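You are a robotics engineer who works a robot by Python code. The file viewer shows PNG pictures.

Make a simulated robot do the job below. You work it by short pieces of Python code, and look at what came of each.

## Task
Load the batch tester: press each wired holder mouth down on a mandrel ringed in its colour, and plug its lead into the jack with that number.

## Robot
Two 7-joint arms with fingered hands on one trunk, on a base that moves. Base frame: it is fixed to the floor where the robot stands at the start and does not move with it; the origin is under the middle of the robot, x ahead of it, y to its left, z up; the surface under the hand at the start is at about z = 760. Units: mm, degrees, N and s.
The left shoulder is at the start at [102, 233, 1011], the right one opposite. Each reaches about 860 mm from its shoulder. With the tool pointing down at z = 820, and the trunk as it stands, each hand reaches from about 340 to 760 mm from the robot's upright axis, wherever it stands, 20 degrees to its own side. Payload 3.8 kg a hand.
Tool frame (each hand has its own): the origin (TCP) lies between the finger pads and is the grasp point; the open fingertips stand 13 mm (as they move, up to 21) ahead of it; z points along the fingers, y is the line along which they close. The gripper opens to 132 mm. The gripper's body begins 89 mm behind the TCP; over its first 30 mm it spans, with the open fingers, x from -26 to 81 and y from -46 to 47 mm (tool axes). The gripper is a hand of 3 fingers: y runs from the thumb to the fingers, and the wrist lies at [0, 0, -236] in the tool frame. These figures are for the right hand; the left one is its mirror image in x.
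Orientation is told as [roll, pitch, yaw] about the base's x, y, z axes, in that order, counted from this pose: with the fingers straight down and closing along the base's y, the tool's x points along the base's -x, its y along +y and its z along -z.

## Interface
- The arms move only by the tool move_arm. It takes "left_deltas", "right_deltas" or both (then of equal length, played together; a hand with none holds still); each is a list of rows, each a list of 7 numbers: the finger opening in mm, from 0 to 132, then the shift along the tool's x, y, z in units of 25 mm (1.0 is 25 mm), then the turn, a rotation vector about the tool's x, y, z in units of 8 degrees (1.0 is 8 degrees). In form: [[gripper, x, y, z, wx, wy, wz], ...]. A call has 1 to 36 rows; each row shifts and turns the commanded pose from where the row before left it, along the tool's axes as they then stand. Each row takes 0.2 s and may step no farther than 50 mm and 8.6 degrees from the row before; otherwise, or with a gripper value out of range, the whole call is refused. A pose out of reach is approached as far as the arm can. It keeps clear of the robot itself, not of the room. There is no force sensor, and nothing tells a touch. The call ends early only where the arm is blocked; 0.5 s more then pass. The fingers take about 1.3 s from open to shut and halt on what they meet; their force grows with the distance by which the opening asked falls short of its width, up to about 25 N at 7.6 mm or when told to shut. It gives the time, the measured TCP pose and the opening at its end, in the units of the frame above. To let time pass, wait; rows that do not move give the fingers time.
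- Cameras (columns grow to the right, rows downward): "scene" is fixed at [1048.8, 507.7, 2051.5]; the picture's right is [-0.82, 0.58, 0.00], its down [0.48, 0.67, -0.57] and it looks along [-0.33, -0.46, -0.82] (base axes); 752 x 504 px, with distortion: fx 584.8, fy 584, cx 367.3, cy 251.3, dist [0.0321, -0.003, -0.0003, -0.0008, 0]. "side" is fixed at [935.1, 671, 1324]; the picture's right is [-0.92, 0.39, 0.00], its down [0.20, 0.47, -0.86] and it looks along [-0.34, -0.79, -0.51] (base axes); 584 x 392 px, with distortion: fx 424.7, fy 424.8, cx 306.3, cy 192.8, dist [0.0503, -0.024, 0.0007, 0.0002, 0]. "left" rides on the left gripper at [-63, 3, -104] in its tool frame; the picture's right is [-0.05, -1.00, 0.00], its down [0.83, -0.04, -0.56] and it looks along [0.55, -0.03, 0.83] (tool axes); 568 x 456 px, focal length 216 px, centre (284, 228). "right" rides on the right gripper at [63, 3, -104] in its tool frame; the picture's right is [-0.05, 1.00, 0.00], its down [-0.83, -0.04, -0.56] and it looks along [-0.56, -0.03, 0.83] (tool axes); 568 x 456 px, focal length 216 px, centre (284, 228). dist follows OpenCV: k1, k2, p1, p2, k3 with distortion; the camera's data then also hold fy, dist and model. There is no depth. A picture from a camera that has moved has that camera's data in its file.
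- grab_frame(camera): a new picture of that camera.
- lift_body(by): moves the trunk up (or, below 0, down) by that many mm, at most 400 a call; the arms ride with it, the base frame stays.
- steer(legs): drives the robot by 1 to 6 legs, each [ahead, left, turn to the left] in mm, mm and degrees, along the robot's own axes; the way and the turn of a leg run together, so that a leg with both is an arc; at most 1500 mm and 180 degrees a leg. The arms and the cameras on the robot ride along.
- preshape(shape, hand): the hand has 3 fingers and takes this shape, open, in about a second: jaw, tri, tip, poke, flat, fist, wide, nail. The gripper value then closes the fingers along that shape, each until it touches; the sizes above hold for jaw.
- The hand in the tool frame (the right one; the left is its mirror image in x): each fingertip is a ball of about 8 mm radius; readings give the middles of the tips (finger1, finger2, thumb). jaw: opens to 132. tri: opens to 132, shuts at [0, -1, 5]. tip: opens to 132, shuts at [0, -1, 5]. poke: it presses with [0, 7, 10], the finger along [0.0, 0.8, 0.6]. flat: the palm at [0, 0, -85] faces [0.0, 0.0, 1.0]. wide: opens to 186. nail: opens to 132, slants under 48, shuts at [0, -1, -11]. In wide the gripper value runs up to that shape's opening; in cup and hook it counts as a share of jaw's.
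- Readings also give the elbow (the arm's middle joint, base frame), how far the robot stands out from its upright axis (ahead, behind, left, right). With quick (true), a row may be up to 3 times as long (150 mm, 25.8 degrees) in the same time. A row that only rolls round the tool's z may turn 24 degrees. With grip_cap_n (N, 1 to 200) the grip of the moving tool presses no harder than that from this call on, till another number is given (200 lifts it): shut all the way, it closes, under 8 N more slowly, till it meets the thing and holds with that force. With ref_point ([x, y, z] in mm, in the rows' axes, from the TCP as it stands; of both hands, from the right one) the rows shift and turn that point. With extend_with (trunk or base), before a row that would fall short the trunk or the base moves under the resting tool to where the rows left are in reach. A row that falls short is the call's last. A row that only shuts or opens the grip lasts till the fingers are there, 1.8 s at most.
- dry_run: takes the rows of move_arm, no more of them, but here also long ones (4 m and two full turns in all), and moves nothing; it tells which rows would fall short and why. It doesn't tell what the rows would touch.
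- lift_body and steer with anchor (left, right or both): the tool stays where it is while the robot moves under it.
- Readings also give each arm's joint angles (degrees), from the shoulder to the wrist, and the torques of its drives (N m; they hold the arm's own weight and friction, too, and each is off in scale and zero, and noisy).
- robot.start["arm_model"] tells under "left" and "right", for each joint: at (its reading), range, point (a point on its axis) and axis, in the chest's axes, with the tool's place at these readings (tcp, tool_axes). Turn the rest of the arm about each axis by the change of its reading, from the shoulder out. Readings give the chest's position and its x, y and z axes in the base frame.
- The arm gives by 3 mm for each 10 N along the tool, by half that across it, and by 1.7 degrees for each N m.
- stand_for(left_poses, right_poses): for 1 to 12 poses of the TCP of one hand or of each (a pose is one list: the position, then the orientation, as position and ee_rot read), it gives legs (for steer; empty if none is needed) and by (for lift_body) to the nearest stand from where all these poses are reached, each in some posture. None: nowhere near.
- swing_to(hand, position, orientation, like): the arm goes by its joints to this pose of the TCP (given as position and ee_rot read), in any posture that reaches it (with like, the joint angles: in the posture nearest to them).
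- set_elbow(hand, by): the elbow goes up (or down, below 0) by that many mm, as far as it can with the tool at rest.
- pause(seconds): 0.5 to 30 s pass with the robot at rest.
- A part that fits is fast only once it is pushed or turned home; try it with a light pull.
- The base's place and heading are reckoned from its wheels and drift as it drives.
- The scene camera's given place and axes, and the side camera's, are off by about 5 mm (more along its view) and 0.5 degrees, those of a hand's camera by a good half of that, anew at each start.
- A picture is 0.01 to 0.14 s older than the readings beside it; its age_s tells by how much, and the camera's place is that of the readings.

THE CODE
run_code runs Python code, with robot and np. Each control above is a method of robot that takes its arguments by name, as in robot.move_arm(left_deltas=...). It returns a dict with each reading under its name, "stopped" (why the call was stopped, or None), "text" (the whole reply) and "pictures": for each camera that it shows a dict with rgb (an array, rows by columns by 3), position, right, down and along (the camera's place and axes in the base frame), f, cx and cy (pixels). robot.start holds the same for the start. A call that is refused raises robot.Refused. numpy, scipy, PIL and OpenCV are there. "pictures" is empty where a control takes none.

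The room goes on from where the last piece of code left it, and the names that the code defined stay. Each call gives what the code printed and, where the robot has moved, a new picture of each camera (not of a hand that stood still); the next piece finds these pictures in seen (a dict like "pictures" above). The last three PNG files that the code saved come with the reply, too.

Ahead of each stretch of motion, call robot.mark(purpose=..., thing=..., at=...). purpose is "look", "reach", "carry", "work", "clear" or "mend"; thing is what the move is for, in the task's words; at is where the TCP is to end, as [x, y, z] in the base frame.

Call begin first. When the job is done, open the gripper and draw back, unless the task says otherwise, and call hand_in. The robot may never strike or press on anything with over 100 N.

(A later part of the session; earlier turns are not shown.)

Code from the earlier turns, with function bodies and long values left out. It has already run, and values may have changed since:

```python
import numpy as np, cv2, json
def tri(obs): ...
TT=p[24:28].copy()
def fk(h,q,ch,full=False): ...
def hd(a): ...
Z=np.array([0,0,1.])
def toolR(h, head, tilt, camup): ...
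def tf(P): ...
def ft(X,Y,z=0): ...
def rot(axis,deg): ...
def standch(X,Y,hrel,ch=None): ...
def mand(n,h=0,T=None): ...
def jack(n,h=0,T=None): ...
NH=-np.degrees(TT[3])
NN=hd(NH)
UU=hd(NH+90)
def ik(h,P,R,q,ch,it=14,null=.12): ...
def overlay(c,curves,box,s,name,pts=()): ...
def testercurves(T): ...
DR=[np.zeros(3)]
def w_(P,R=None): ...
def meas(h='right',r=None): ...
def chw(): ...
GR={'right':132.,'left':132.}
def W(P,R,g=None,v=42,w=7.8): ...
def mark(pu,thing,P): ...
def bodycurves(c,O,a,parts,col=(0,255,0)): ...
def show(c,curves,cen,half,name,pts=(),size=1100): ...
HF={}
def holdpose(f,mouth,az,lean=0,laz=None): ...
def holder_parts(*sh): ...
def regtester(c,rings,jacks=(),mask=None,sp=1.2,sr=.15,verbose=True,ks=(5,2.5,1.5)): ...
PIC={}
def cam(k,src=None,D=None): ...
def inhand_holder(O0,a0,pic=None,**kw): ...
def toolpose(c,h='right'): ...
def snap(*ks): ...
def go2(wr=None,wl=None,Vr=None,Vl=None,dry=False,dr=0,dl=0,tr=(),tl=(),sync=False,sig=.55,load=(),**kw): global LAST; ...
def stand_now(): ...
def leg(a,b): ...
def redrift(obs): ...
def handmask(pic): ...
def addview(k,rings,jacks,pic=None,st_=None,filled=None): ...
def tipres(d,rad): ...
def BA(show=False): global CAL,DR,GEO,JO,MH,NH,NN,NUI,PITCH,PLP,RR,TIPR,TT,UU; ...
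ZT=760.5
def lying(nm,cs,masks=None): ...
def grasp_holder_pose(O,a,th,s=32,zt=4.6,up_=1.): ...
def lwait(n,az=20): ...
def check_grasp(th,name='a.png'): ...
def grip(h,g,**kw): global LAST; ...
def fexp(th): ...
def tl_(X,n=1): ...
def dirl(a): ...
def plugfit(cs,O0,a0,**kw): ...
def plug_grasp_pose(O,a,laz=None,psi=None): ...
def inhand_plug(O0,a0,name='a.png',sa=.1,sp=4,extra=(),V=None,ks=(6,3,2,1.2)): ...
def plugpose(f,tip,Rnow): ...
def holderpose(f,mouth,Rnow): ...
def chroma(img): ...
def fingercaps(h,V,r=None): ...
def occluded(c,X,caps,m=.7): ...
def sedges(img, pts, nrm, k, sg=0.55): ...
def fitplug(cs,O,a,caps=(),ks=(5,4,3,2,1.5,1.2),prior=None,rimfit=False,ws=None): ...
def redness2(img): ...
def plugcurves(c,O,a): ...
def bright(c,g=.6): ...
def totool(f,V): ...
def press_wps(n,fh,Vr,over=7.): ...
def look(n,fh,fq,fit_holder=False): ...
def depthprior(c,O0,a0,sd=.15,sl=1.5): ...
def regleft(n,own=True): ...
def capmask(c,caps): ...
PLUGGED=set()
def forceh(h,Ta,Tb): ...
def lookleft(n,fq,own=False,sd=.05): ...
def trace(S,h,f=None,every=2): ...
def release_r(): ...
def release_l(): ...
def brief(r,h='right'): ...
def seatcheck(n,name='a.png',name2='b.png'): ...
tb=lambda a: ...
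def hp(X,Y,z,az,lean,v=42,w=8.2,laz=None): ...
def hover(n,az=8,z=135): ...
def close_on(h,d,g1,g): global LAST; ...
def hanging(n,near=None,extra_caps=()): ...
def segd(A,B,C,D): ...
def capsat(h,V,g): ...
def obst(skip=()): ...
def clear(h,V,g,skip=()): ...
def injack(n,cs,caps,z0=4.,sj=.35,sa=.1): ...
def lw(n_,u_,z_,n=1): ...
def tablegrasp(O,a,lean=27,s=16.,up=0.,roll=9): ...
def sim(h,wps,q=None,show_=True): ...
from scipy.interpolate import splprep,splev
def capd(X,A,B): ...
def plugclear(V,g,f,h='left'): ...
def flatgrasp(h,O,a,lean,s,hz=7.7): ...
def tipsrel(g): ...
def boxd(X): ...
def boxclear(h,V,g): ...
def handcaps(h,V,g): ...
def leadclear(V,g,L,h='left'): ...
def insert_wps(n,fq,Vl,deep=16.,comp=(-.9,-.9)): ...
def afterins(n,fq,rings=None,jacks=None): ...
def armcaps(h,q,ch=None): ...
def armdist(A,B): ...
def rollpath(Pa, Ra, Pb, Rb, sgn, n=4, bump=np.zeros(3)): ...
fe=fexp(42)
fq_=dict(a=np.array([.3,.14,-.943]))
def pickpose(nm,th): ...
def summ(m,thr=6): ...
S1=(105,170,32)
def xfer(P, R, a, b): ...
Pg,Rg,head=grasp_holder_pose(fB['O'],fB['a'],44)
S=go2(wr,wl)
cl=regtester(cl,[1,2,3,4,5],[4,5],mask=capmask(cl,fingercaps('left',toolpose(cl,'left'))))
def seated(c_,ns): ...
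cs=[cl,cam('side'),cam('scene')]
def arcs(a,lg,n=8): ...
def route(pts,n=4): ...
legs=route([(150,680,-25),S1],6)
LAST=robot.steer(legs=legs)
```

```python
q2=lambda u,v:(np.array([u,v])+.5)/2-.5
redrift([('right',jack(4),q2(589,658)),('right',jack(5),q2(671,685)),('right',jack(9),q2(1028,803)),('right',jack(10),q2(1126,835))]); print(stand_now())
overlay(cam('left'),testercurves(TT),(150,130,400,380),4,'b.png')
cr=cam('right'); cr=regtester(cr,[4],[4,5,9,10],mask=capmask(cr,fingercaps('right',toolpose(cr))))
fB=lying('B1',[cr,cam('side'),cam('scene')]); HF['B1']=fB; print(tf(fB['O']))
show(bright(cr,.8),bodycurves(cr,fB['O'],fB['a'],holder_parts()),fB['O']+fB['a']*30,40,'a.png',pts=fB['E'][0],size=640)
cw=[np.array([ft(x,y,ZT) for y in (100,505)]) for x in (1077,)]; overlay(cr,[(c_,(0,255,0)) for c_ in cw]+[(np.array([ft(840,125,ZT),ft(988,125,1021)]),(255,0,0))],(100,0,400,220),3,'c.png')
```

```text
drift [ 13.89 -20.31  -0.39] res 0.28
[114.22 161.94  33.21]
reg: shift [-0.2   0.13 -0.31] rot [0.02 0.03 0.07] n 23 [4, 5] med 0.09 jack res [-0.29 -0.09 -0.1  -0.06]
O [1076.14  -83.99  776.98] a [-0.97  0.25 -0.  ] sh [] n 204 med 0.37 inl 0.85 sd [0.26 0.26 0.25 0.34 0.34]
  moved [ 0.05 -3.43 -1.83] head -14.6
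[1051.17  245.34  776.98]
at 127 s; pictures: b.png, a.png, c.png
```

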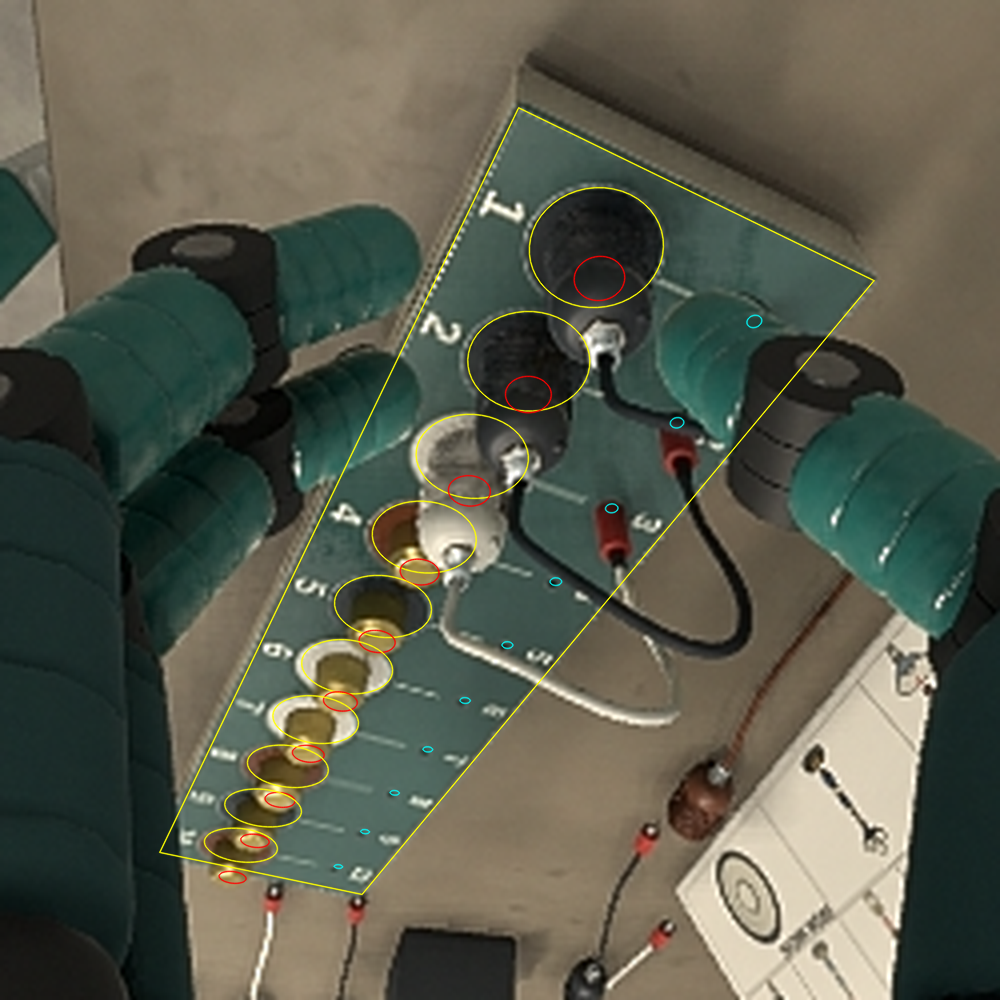

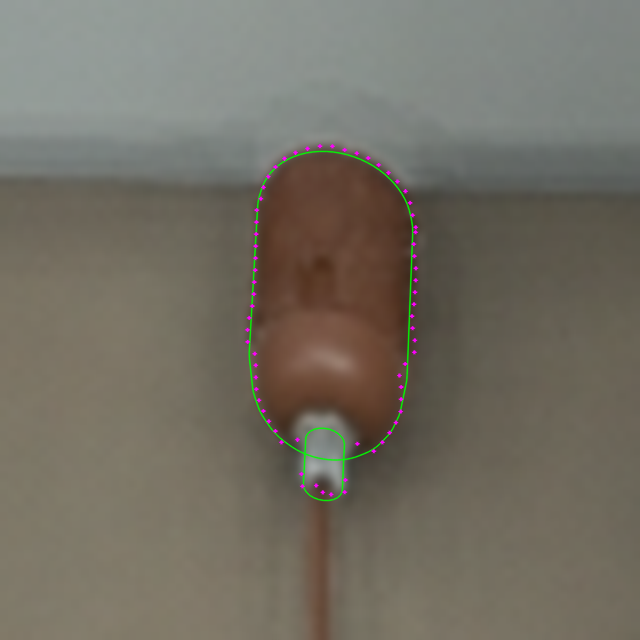

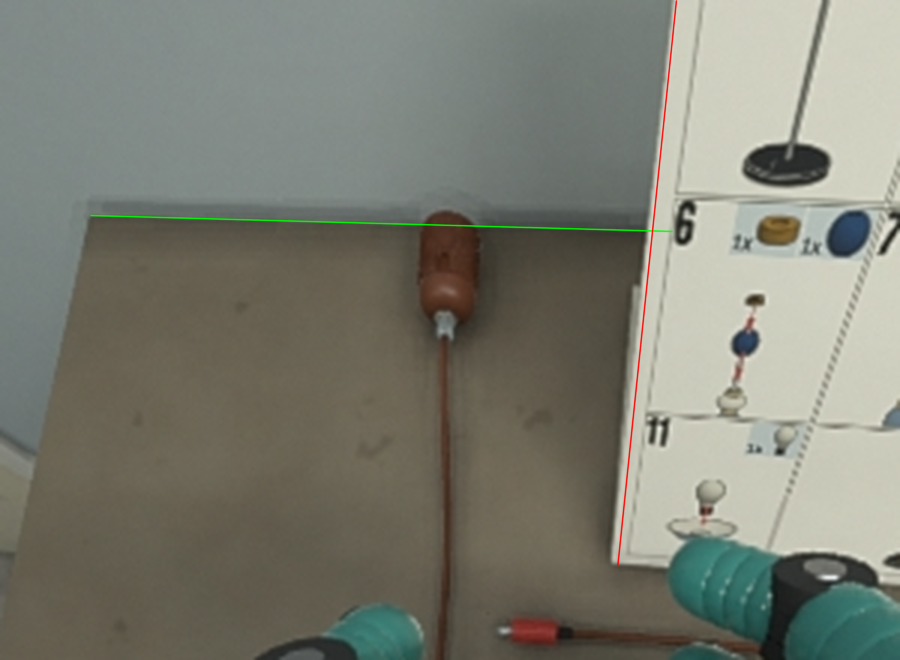

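```python
def armcaps(h,q,ch=None):
    P,R,pts,ax=fk(h,q,ch or chw(),True); sx=-1 if h=='left' else 1; m=(pts[3]+pts[5])/2
    return [(pts[1],pts[3],56),(pts[3],m,52),(m,pts[5],46),(pts[5],P-R[:,2]*115,44),(P-R[:,2]*100,P-R[:,2]*45,48),(P+R@np.array([sx*63,0,-106.]),P+R@np.array([sx*30,0,-150.]),18)]
def nat(h,P,R,ch,seeds):
    best=None
    for q0 in seeds:
        q,e,_,el=ik(h,P,R,q0,ch,60,.1)
        rg=np.array(robot.start['arm_model'][h]['range']); mg=np.minimum(q-rg[:,0],rg[:,1]-q).min()
        if best is None or (e<2,mg)>best[0]: best=((e<2,mg),q,e)
    return best[1],best[2]
QR0=[[125,100,-75,120,-50,60,40],[125,70,-75,100,-70,80,-20]]; QL0=[[130,40,-75,80,-65,85,20],[130,40,-75,80,-65,85,-60]]
def config(st,n,az=62,laz=25,ho=(20,-120)):
    ch=standch(*st); out=[]
    Ph,Rh=holdpose(fe,mand(n,135)+NN*ho[0]+UU*ho[1],NH+az); pl=mand(n,27)+NN*ho[0]+UU*ho[1]+hd(NH+az-8)*95
    for (Pr,Rr),(Pl,Rl) in (((Ph,Rh),plug_grasp_pose(pl,Z,laz=az-15)),(holdpose(fe,mand(n,0),NH+az),plugpose(fq_,jack(n,-10),toolR('left',NH+180+laz,20,False)))):
        qr,er=nat('right',Pr,Rr,ch,QR0); ql,el=nat('left',Pl,Rl,ch,QL0); A,B=armcaps('right',qr,ch),armcaps('left',ql,ch)
        Mo=Pr+Rr@fe['O']; ld=[(Mo+Z*60,Mo+Z*125+hd(NH+az/2)*35,5)]
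        out.append((round(armdist(A[:4],B[:4])),round(armdist(ld,B[:3])),round(er),round(el),np.round(qr).astype(int).tolist(),np.round(ql).astype(int).tolist()))
    return out
for st,ns in (((85,-265,10),(4,5,6,7)),((85,-200,5),(4,5)),((80,80,-30),(4,7,8,10))):
    for n in ns:
        print(st,n)
        for o in config(st,n): print('    ',o)
```

```text
(85, -265, 10) 4
     (115, 69, 0, 0, [129, 24, -59, 103, -124, 86, 156], [131, 63, -101, 60, -51, 102, -43])
     (50, 83, 0, 0, [121, 3, -69, 75, -139, 71, 153], [132, 59, -104, 61, -65, 100, -61])
(85, -265, 10) 5
     (148, 87, 0, 0, [126, 32, -56, 116, -122, 91, 159], [131, 63, -96, 71, -51, 98, -32])
     (81, 84, 0, 0, [113, 10, -65, 93, -144, 81, 154], [134, 59, -103, 71, -63, 99, -50])
(85, -265, 10) 6
     (162, 99, 0, 0, [124, 40, -53, 128, -117, 93, 162], [131, 60, -93, 78, -51, 94, -22])
     (89, 87, 0, 0, [107, 16, -61, 109, -147, 89, 155], [135, 56, -101, 77, -61, 97, -41])
(85, -265, 10) 7
     (162, 106, 0, 0, [123, 50, -49, 138, -111, 92, 165], [131, 57, -90, 83, -51, 91, -13])
     (89, 91, 0, 0, [102, 22, -59, 122, -147, 96, 156], [135, 51, -99, 81, -60, 95, -33])
(85, -200, 5) 4
     (151, 89, 0, 0, [128, 29, -58, 112, -121, 85, 155], [130, 69, -95, 73, -52, 98, -30])
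     (81, 83, 0, 0, [116, 7, -66, 88, -142, 76, 152], [133, 65, -102, 74, -64, 99, -49])
(85, -200, 5) 5
     (162, 101, 0, 0, [126, 38, -55, 123, -117, 87, 158], [130, 67, -92, 81, -52, 94, -20])
     (89, 87, 0, 0, [110, 14, -63, 104, -144, 84, 152], [133, 62, -101, 80, -62, 97, -39])
(80, 80, -30) 4
     (162, 109, 0, 0, [135, 46, -71, 114, -90, 49, 117], [119, 96, -81, 108, -53, 83, 10])
     (89, 103, 0, 0, [118, 19, -72, 108, -124, 56, 132], [124, 91, -90, 105, -61, 93, -7])
(80, 80, -30) 7
     (162, 109, 0, 0, [128, 76, -70, 119, -65, 48, 84], [126, 69, -83, 99, -57, 76, 28])
     (89, 115, 0, 0, [118, 54, -77, 127, -111, 42, 121], [129, 63, -91, 93, -57, 88, 8])
(80, 80, -30) 8
     (162, 109, 0, 0, [125, 84, -69, 117, -56, 51, 70], [127, 59, -83, 91, -57, 75, 31])
     (89, 116, 0, 0, [119, 66, -82, 129, -101, 35, 109], [131, 53, -91, 84, -56, 88, 9])
(80, 80, -30) 10
     (162, 109, 0, 0, [119, 94, -69, 106, -42, 62, 46], [131, 38, -84, 69, -57, 77, 31])
     (89, 112, 0, 0, [112, 85, -79, 126, -70, 34, 69], [133, 31, -92, 57, -54, 91, 6])
at 127 s; pictures: none, as the robot has not moved
```

```python
S2=(90,-250,10)
def cardd(X):
    t=tf(X); best=1e9
    for z_ in np.linspace(760,1021,12):
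        x_=840+.567*(z_-760); best=min(best,np.linalg.norm([t[0]-x_,t[1]-np.clip(t[1],-295,128),X[2]-z_]))
    return best
def leadarch(n):
    p=np.array([(0,73),(3,98),(22,122),(50,138),(75,128),(84,95),(76,36)],float); tck,_=splprep(p.T,s=0); q=np.array(splev(np.linspace(0,1,25),tck)).T
    return mand(n)+q[:,:1]*NN+q[:,1:]*Z
def audit(S,every=2,f=None,ch=None,qs=None,skip=()):
    ch=ch or chw(); qs=qs or {h:np.array(LAST[h+'_joint angles']) for h in ('right','left')}; qs=dict(qs); n=max(map(len,S.values())); Ls=np.concatenate([leadarch(k) for k in PLUGGED if k not in skip]); worst={}
    for i in range(n):
        line=''; C={}
        for h in ('right','left'):
            e=0
            if h in S: qs[h],e,_,el=ik(h,S[h][i][0],S[h][i][1],qs[h],ch,8,.05)
            C[h]=armcaps(h,qs[h],ch)
            if h in S:
                V=S[h][i][:2]; cs=C[h]+capsat(h,V,max(S[h][i][2],10))
                cd=min(cardd(A+t*(B-A))-r for A,B,r in C[h][1:]+cs[6::2] for t in (0,.5,1)); ld=min(capd(Ls,A,B)-r-2.5 for A,B,r in cs)
                for k,v in ((h+' card',cd),(h+' leads',ld),(h+' -err',-e)): worst[k]=min(worst.get(k,1e9),round(v))
                X=V[0]+V[1]@f['O'] if (f and h=='right') else V[0]
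                line+=' | %s %s q%s card %d lead %d e %.0f'%(h[0],np.round(tf(X)).astype(int),np.round(qs[h]).astype(int),cd,ld,e)
        d=armdist(C['right'],C['left']); worst['arms']=min(worst.get('arms',1e9),round(d))
        if every and (i%every==0 or i==n-1): print(i,'arms %d'%d,line)
    print(worst); return qs
Pg,Rg,head=grasp_holder_pose(fB['O'],fB['a'],42)
wr=[W(ft(880,215,960),Rg,50,v=42),W(Pg+Z*48-hd(head)*14,Rg,50,v=38),W(Pg,Rg,50,v=15)]
Pt,Rt=xfer(ft(560,60,1010),toolR('left',NH+180+40,8,False),S2,stand_now()); wl=[W(Pt,Rt,32,v=30,w=6)]
S=go2(wr,wl,dry=True); audit(S);
```

```text
14 rows ['every row is in reach']
Traceback (most recent call last):
  File "code126", line 30, in <module>
    S=go2(wr,wl,dry=True); audit(S);
                           ~~~~~^^^
  File "code126", line 11, in audit
    ch=ch or chw(); qs=qs or {h:np.array(LAST[h+'_joint angles']) for h in ('right','left')}; qs=dict(qs); n=max(map(len,S.values())); Ls=np.concatenate([leadarch(k) for k in PLUGGED if k not in skip]); worst={}
                                                                                                             ~~~^^^^^^^^^^^^^^^^^^^^^
TypeError: object of type 'bool' has no len()
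at 127 s; pictures: scene, side
```

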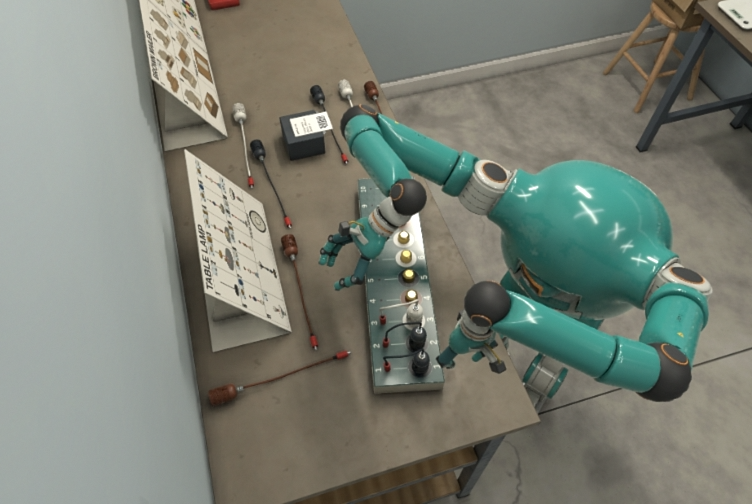

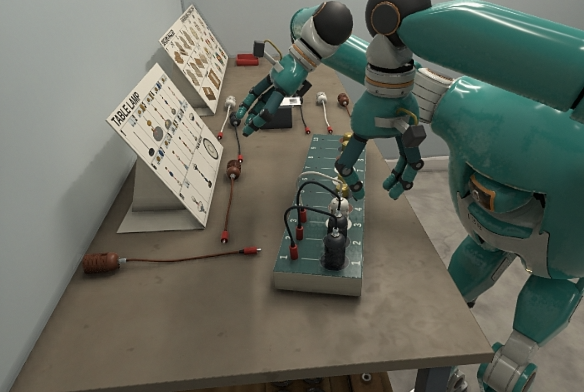

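```python
_audit=audit
def audit(S,*a,**k): return _audit({h:S[h] for h in ('right','left') if h in S},*a,**k)
audit(S);
```

```text
0 arms 200  | r [ 737  155 1014] q[ 137   99  -73  128 -104   98   -8] card 195 lead 90 e 0 | l [ 535  415 1010] q[148  42 -78  78 -61 100  47] card 454 lead 118 e 0
2 arms 241  | r [804 183 989] q[ 132   93  -77  115 -110   91  -11] card 126 lead 115 e 0 | l [ 509  465 1010] q[146  50 -77  83 -61 102  33] card 502 lead 162 e 0
4 arms 307  | r [875 212 959] q[ 128   85  -80   99 -114   83  -16] card 68 lead 147 e 0 | l [ 482  520 1010] q[143  58 -76  85 -61 105  16] card 554 lead 213 e 0
6 arms 353  | r [930 226 908] q[ 123   79  -82   86 -117   74  -19] card 45 lead 136 e 0 | l [ 454  574 1010] q[141  65 -76  85 -61 109  -3] card 605 lead 266 e 0
8 arms 354  | r [981 237 853] q[ 118   71  -84   71 -118   65  -24] card 55 lead 114 e 0 | l [ 428  624 1010] q[141  70 -77  83 -62 112 -21] card 653 lead 315 e 0
10 arms 354  | r [1007  242  814] q[ 114   66  -85   61 -117   59  -27] card 65 lead 99 e 0 | l [ 424  632 1010] q[142  71 -79  83 -61 112 -25] card 661 lead 323 e 0
12 arms 354  | r [1015  243  788] q[ 112   63  -85   57 -118   55  -27] card 68 lead 89 e 0 | l [ 424  632 1010] q[143  71 -81  83 -61 111 -25] card 661 lead 323 e 0
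13 arms 354  | r [1016  243  783] q[ 112   63  -85   56 -118   55  -27] card 67 lead 88 e 0 | l [ 424  632 1010] q[143  71 -82  83 -60 111 -25] card 661 lead 323 e 0
{'right card': 44, 'right leads': 88, 'right -err': 0, 'left card': 455, 'left leads': 118, 'left -err': 0, 'arms': 201}
at 127 s; pictures: none, as the robot has not moved
```

```python
Pt,Rt=xfer(ft(570,60,1005),toolR('left',NH+180+40,0,False),S2,stand_now()); wl=[W(Pt,Rt,32,v=26,w=6)]
Vr=toolpose(cr)
mark('reach','brown wired holder',Pg); S=go2(wr,wl,Vr); snap(); fh=inhand_holder(*(lambda f:(f['O'],f['a']))(fexp(42)),pic=PIC['right'],sa=.03); print(LAST['right_fingertips'])
```

```text
t 129.9 P [1045.1  -76.4  783.6] grip 49.0 q [ 111   62  -83   55 -119   56  -28] stopped None
   elbow(tf) [ 653.   27. 1005.]
   right rows 14 off [ 2.3 -1.  -1.1] [-0.1   0.2  -0.06]
t 129.9 P [ 604.8  475.5 1007.1] grip 32.5 q [139  73 -75  89 -68 109 -21] stopped None
   elbow(tf) [ 158.  697. 1140.]
   left rows 14 off [-0.5  0.2  2.1] [-0.22 -0.02  0.16]
O [21.5   0.87 25.23] a [-0.76 -0.01 -0.65] sh [] n 254 med 0.3 inl 0.83 sd [0.18 0.06 0.23 0.31 0.4 ]
theta 40.2 G [-2.94  0.48  4.58]
[[12.2, 32.5, 6.4], [-11.4, 32.3, 5.1], [-0.2, -33.2, 3.9]]
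at 130 s; pictures: scene, right, left, side, a.png
```

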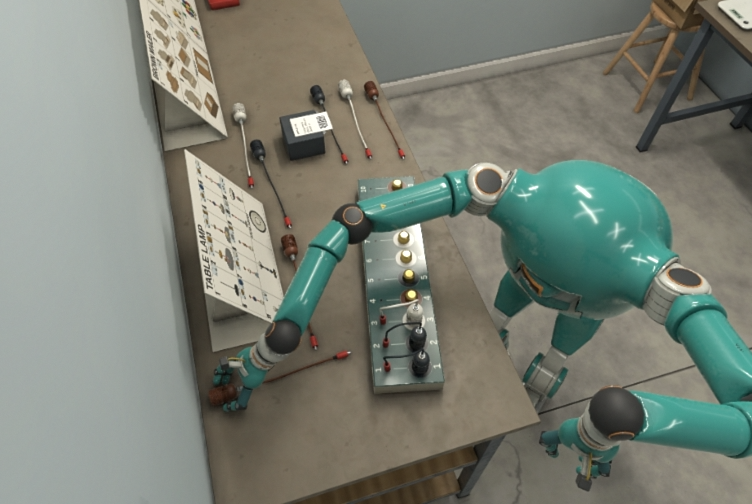

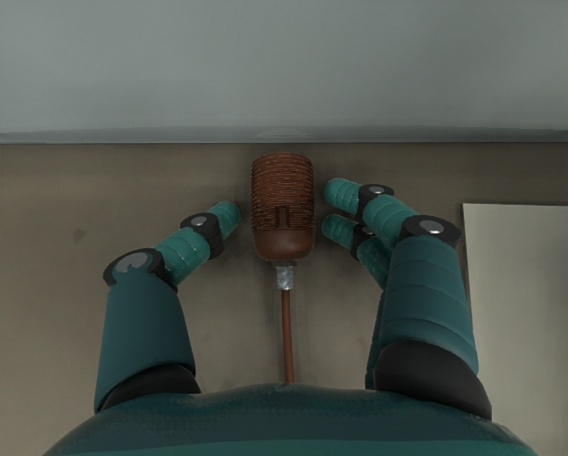

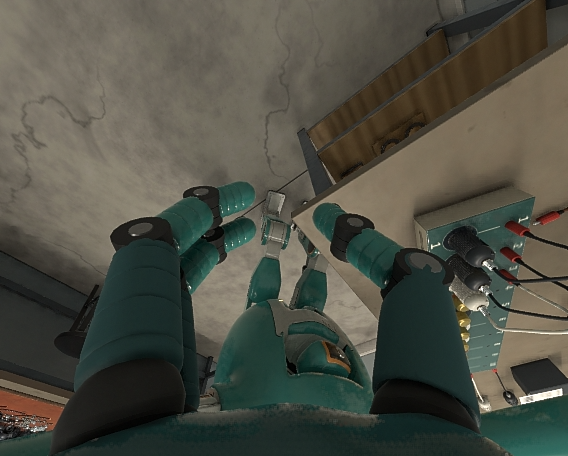

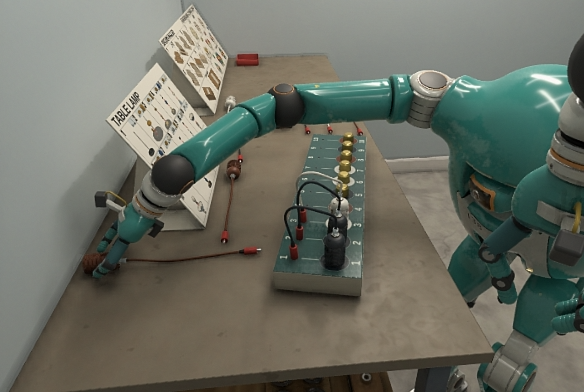

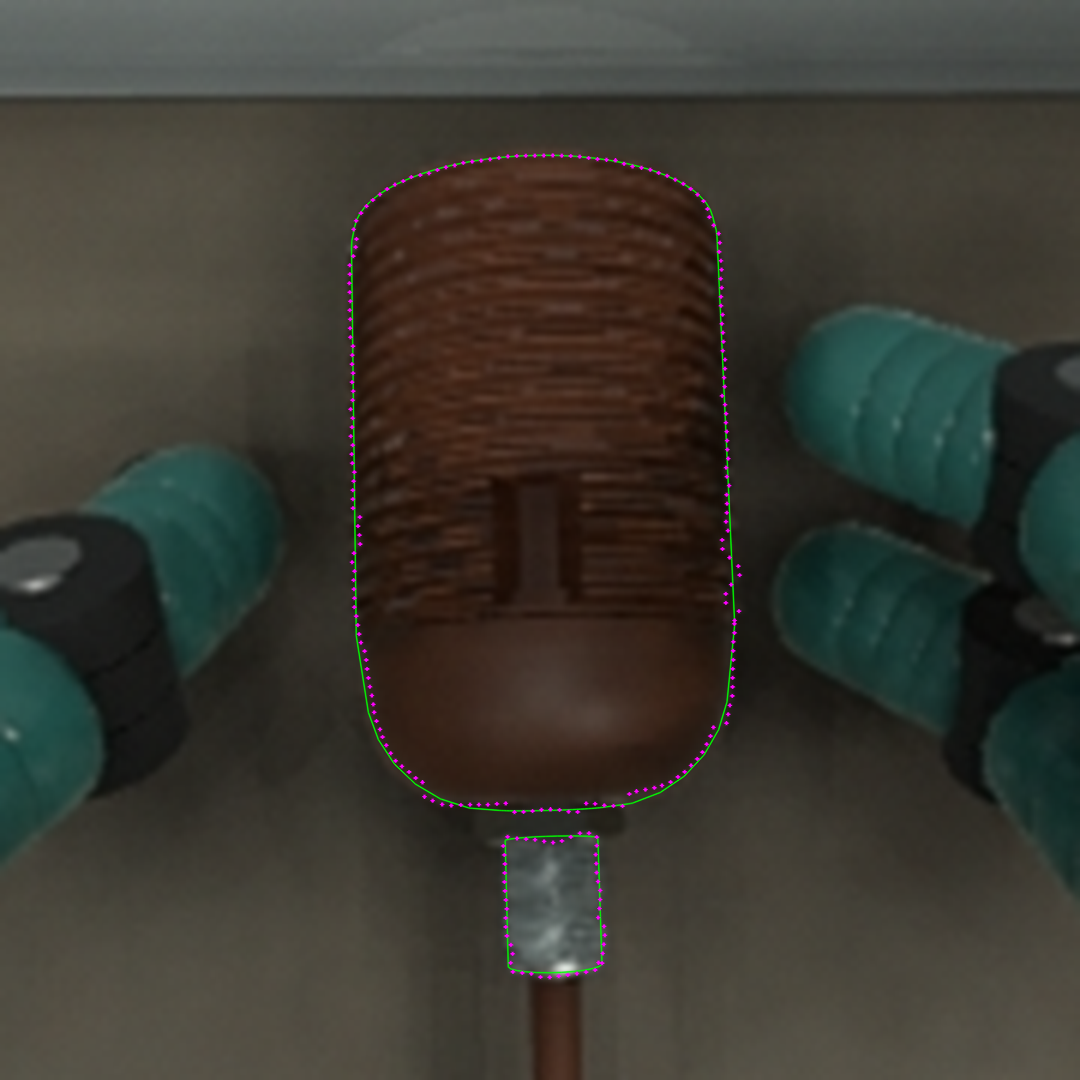

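```python
fe=fexp(41.5); P,R=meas(); dcl=np.array([-2.4,-.2,.2]); P=P+R@dcl
wr=[W(P+Z*26-hd(head)*5,R,v=18),hp(1025,243,900,180,82,v=42),hp(940,232,1010,156,60,v=44),hp(835,200,1040,122,38,v=40)]
g0=GR['right']; GR['right']=20; S=go2(wr,dry=True); GR['right']=g0; qs=audit(S,f=fe)
print([round(max(tf(A)[0]+r for A,B,r in capsat('right',s[:2],32)+[(s[0]+s[1]@fe['O'],0,15)])) for s in S['right']])
```

```text
15 rows ['right hand would fall short: row 8, 9 (row 8: the arm is stretched; short by 9.0 mm and 2.0 degrees; another posture of the arm reaches the last pose; with extend_with the robot looks for a place from which the rows are in reach)']
0 arms 355  | r [1053  244  784] q[ 111   62  -83   55 -118   56  -28] card 68 lead 88 e 0
2 arms 354  | r [1042  244  829] q[ 116   64  -82   57 -115   63  -31] card 66 lead 105 e 0
4 arms 353  | r [1021  242  900] q[ 125   62  -80   50 -107   76  -38] card 65 lead 130 e 0
6 arms 353  | r [983 237 956] q[ 134   53  -80   30 -102   91  -40] card 75 lead 122 e 0
8 arms 352  | r [ 940  231 1005] q[ 142   43  -81    6 -101  104  -42] card 102 lead 131 e 25
10 arms 352  | r [ 899  218 1021] q[145  45 -78   6 -99 112 -29] card 125 lead 147 e 24
12 arms 352  | r [ 858  206 1033] q[ 149   54 -106   19  -62  113   -8] card 142 lead 170 e 9
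14 arms 351  | r [ 835  200 1040] q[ 152   57 -109   23  -55  113    2] card 152 lead 183 e 0
{'right card': 65, 'right leads': 89, 'right -err': -28, 'arms': 352}
[1068, 1064, 1057, 1048, 1036, 1018, 998, 977, 955, 935, 919, 909, 898, 888, 885]
at 130 s; pictures: scene, side
```

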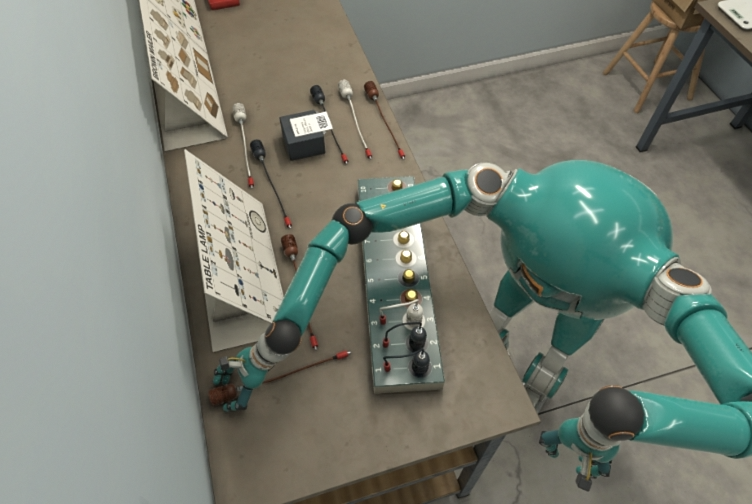

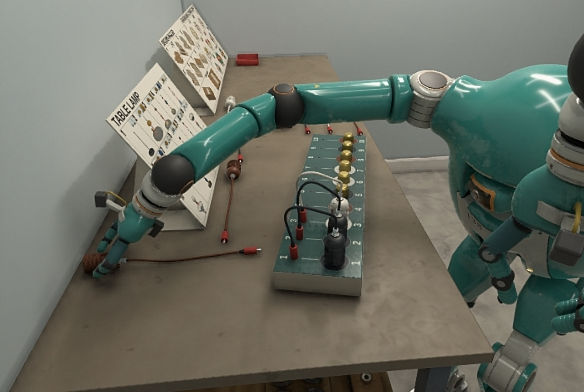

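```python
wr=[W(P+Z*26-hd(head)*5,R,v=18),hp(1015,243,900,178,88,v=42),hp(925,222,1005,148,74,v=44),hp(810,160,1035,110,54,v=40)]
g0=GR['right']; GR['right']=20; S=go2(wr,dry=True); GR['right']=g0; qs=audit(S,f=fe)
print([round(max(tf(A)[0]+r for A,B,r in capsat('right',s[:2],32)+[(s[0]+s[1]@fe['O'],0,15)])) for s in S['right']])
lg=route([S2],5)
```

```text
15 rows ['every row is in reach']
0 arms 355  | r [1053  244  784] q[ 111   62  -83   55 -118   56  -28] card 68 lead 88 e 0
2 arms 354  | r [1038  244  831] q[ 116   65  -83   61 -117   63  -27] card 67 lead 104 e 0
4 arms 353  | r [1009  241  904] q[ 124   66  -82   63 -114   76  -25] card 66 lead 130 e 0
6 arms 353  | r [967 231 957] q[ 132   62  -81   56 -109   92  -18] card 80 lead 146 e 0
8 arms 352  | r [ 922  219 1003] q[ 139   56  -82   44 -105  105  -11] card 108 lead 148 e 0
10 arms 352  | r [ 879  195 1017] q[141  59 -80  46 -99 113   3] card 131 lead 164 e 0
12 arms 352  | r [ 835  172 1028] q[148  65 -91  51 -82 114  20] card 151 lead 186 e 0
14 arms 351  | r [ 810  160 1035] q[152  69 -96  55 -74 114  30] card 165 lead 180 e 0
{'right card': 66, 'right leads': 89, 'right -err': 0, 'arms': 352}
[1068, 1063, 1053, 1040, 1024, 1004, 982, 960, 937, 915, 897, 885, 873, 863, 859]
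[123.  79.  29.] table dist 238 R [1031.   87.  784.] Relb [ 649.  -99. 1005.] L [ 479.  526. 1007.] Lelb [ 210.  609. 1140.]
[125.  -4.  24.] table dist 236 R [1031.  -70.  784.] Relb [ 635. -224. 1005.] L [ 515.  413. 1007.] Lelb [ 254.  517. 1140.]
[120. -87.  19.] table dist 241 R [1018. -226.  784.] Relb [ 610. -347. 1005.] L [ 543.  297. 1007.] Lelb [ 291.  422. 1140.]
[ 108. -169.   15.] table dist 253 R [ 992. -380.  784.] Relb [ 576. -468. 1005.] L [ 561.  179. 1007.] Lelb [ 320.  324. 1140.]
[  90. -250.   10.] table dist 271 R [ 954. -532.  784.] Relb [ 532. -586. 1005.] L [ 570.   60. 1007.] Lelb [ 341.  224. 1140.]
[[-175.39286215011532, -376.5439368272873, -23.21282691454966]]
at 130 s; pictures: scene, side
```

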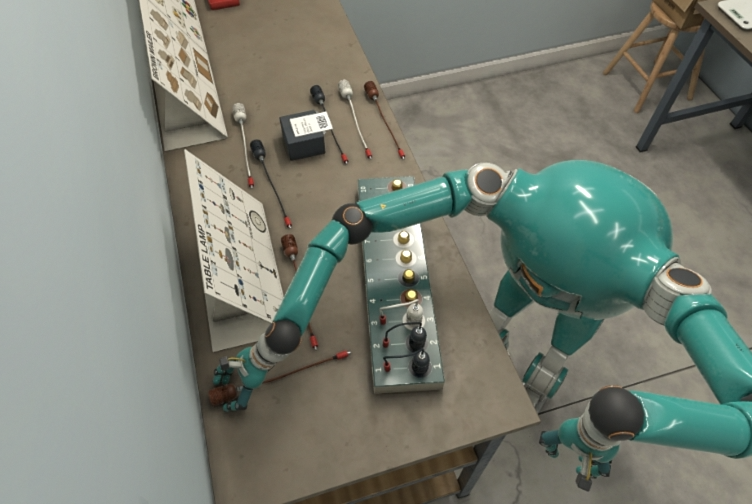

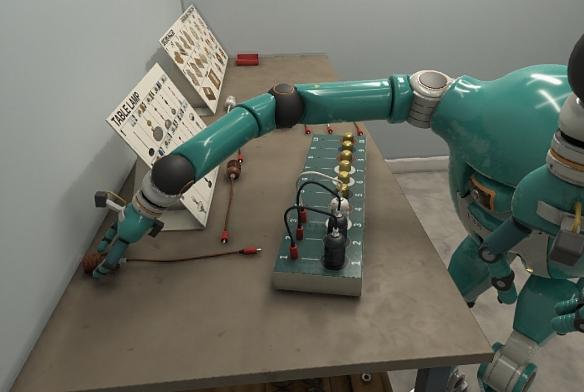

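```python
wr=[W(P+Z*26-hd(head)*5,R,v=18),hp(1015,243,895,178,88,v=42),hp(920,215,985,146,72,v=44),hp(785,120,1005,98,36,v=40)]
g0=GR['right']; GR['right']=20; S=go2(wr,dry=True); GR['right']=g0; qs=audit(S,f=fe,every=3)
def close_on(h,d,g1,g,**kw):
    global LAST
    rows=[[float(g1)]+list(map(float,np.array(d)/25))+[0,0,0]] if np.linalg.norm(d)>1 else []
    LAST=robot.move_arm(**{h+'_deltas':rows+[[float(g),0,0,0,0,0,0]]},**kw); GR[h]=g; brief(LAST,h); print('  ',LAST[h+'_fingertips'])
if S['ok']:
    close_on('right',dcl,44,20,grip_cap_n=13)
    assert 27<LAST['right_gripper_width']<37
    mark('carry','brown wired holder to mandrel 4',mand(4,170)); S=go2(wr); print(LAST['right_fingertips'])
    snap(); fh=inhand_holder(fe['O'],fe['a'],pic=PIC['right'])
```

```text
17 rows ['every row is in reach']
0 arms 355  | r [1053  244  784] q[ 111   62  -83   55 -118   56  -28] card 68 lead 88 e 0
3 arms 354  | r [1023  243  871] q[ 120   67  -82   63 -116   70  -26] card 69 lead 118 e 0
6 arms 353  | r [964 227 945] q[ 131   62  -81   57 -109   92  -16] card 76 lead 146 e 0
9 arms 352  | r [900 199 987] q[ 137   61  -80   49 -100  108   -2] card 105 lead 158 e 0
12 arms 352  | r [844 158 995] q[138  73 -76  60 -85 112  22] card 122 lead 180 e 0
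15 arms 352  | r [ 790  123 1004] q[137  87 -73  71 -70 110  45] card 152 lead 163 e 0
16 arms 352  | r [ 785  120 1005] q[137  89 -74  73 -69 109  47] card 156 lead 162 e 0
{'right card': 65, 'right leads': 89, 'right -err': 0, 'arms': 353}
t 131.2 P [1042.8  -74.3  782.7] grip 32.0 q [ 111   62  -83   56 -119   56  -27] stopped None
   elbow(tf) [ 653.   28. 1002.]
   [[12.5, 23.4, 4.8], [-11.9, 24.5, 4.7], [0.3, -24.0, 3.8]]
t 135.0 P [ 787.8 -107.3 1036.3] grip 30.8 q [139  89 -76  73 -68 109  46] stopped None
   elbow(tf) [ 605. -100. 1123.]
   right rows 17 off [-0.3 -1.1  0.2] [-0.11 -0.08  0.09]
[[12.4, 23.2, 5.1], [-11.9, 24.5, 4.7], [0.3, -24.0, 3.8]]
O [23.98  0.41 25.53] a [-0.76  0.   -0.65] sh [] n 256 med 0.29 inl 0.9 sd [0.18 0.06 0.24 0.32 0.42]
theta 40.7 G [-0.29  0.48  4.67]
at 137 s; pictures: scene, right, side, a.png
```

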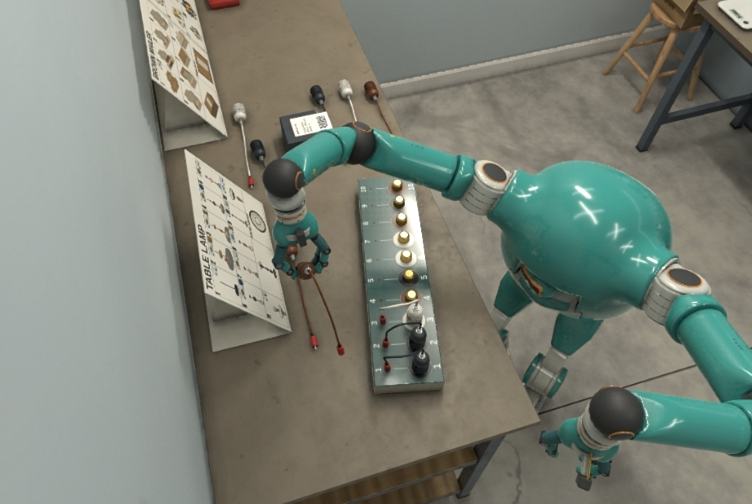

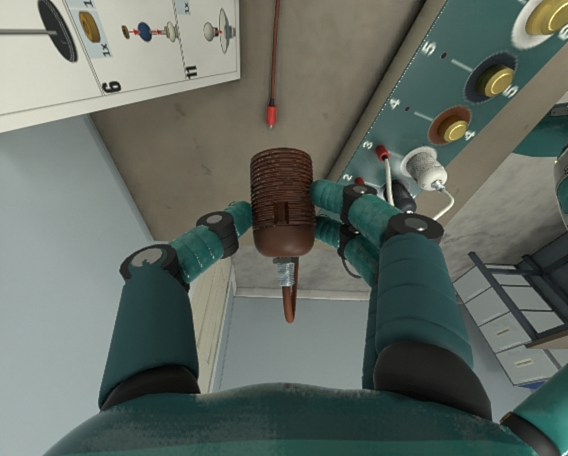

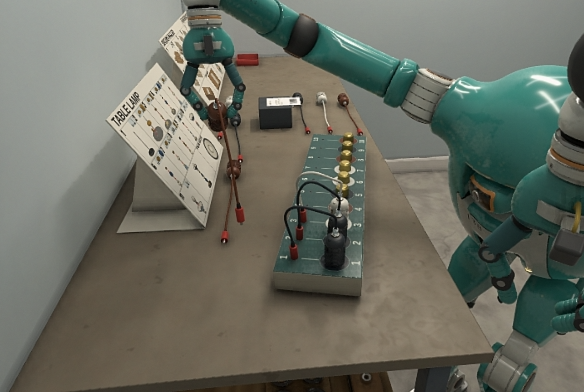

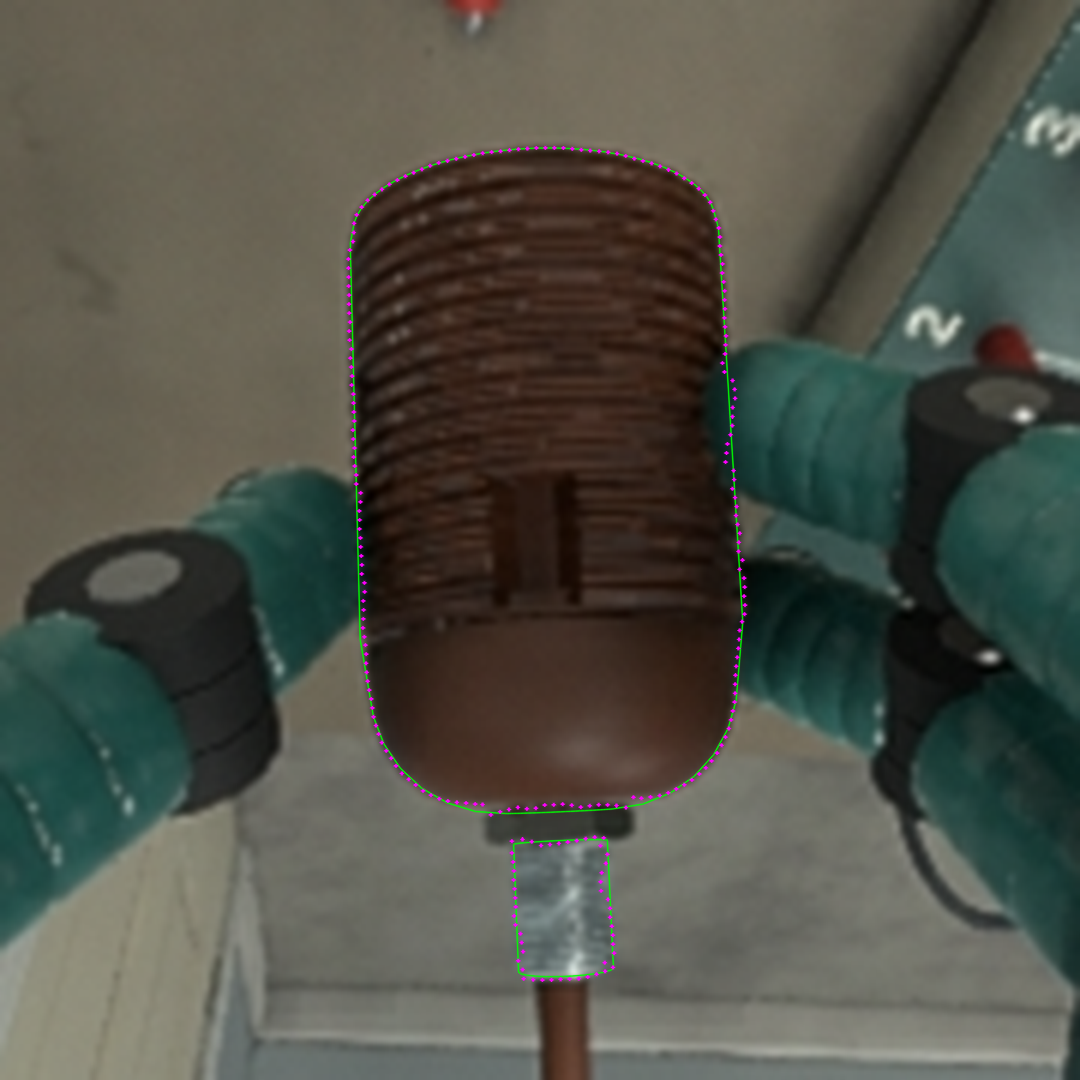

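```python
X,e=tri([(cam('side'),np.array([240,214.])),(cam('scene'),np.array([340.5,349.]))]); print('plug',tf(X),e)
legs=[leg(stand_now(),S2)]; s0=stand_now()
print([tf(ft(s[0],s[1])+rot(Z,s[2]-s0[2])@(X-ft(s0[0],s0[1]))).round() for s in arcs(s0,legs[0],5)])
assert X[2]>862 and tf(X)[0]>700
LAST=robot.steer(legs=legs); DR.append(DR[-1].copy()); print(LAST['time'],LAST['robot x, y, heading'],stand_now(),LAST['stopped'],LAST['right_fingertips']); snap()
overlay(cam('right'),testercurves(TT),(200,100,568,400),3,'a.png'); overlay(cam('left'),testercurves(TT),(100,0,568,400),3,'b.png')
```

```text
plug [746.71 264.86 884.19] [array([-0.,  0.]), array([ 0., -0.])]
[array([762., 131., 884.]), array([765.,  -4., 884.]), array([ 758., -139.,  884.]), array([ 741., -273.,  884.]), array([ 712., -405.,  884.])]
142.8 [1.3, -245.4, -7.7] [  93.24 -249.19    9.51] None [[12.4, 23.2, 5.1], [-11.9, 24.5, 4.7], [0.3, -24.0, 3.8]]
at 143 s; pictures: scene, right, left, side, a.png, b.png
```

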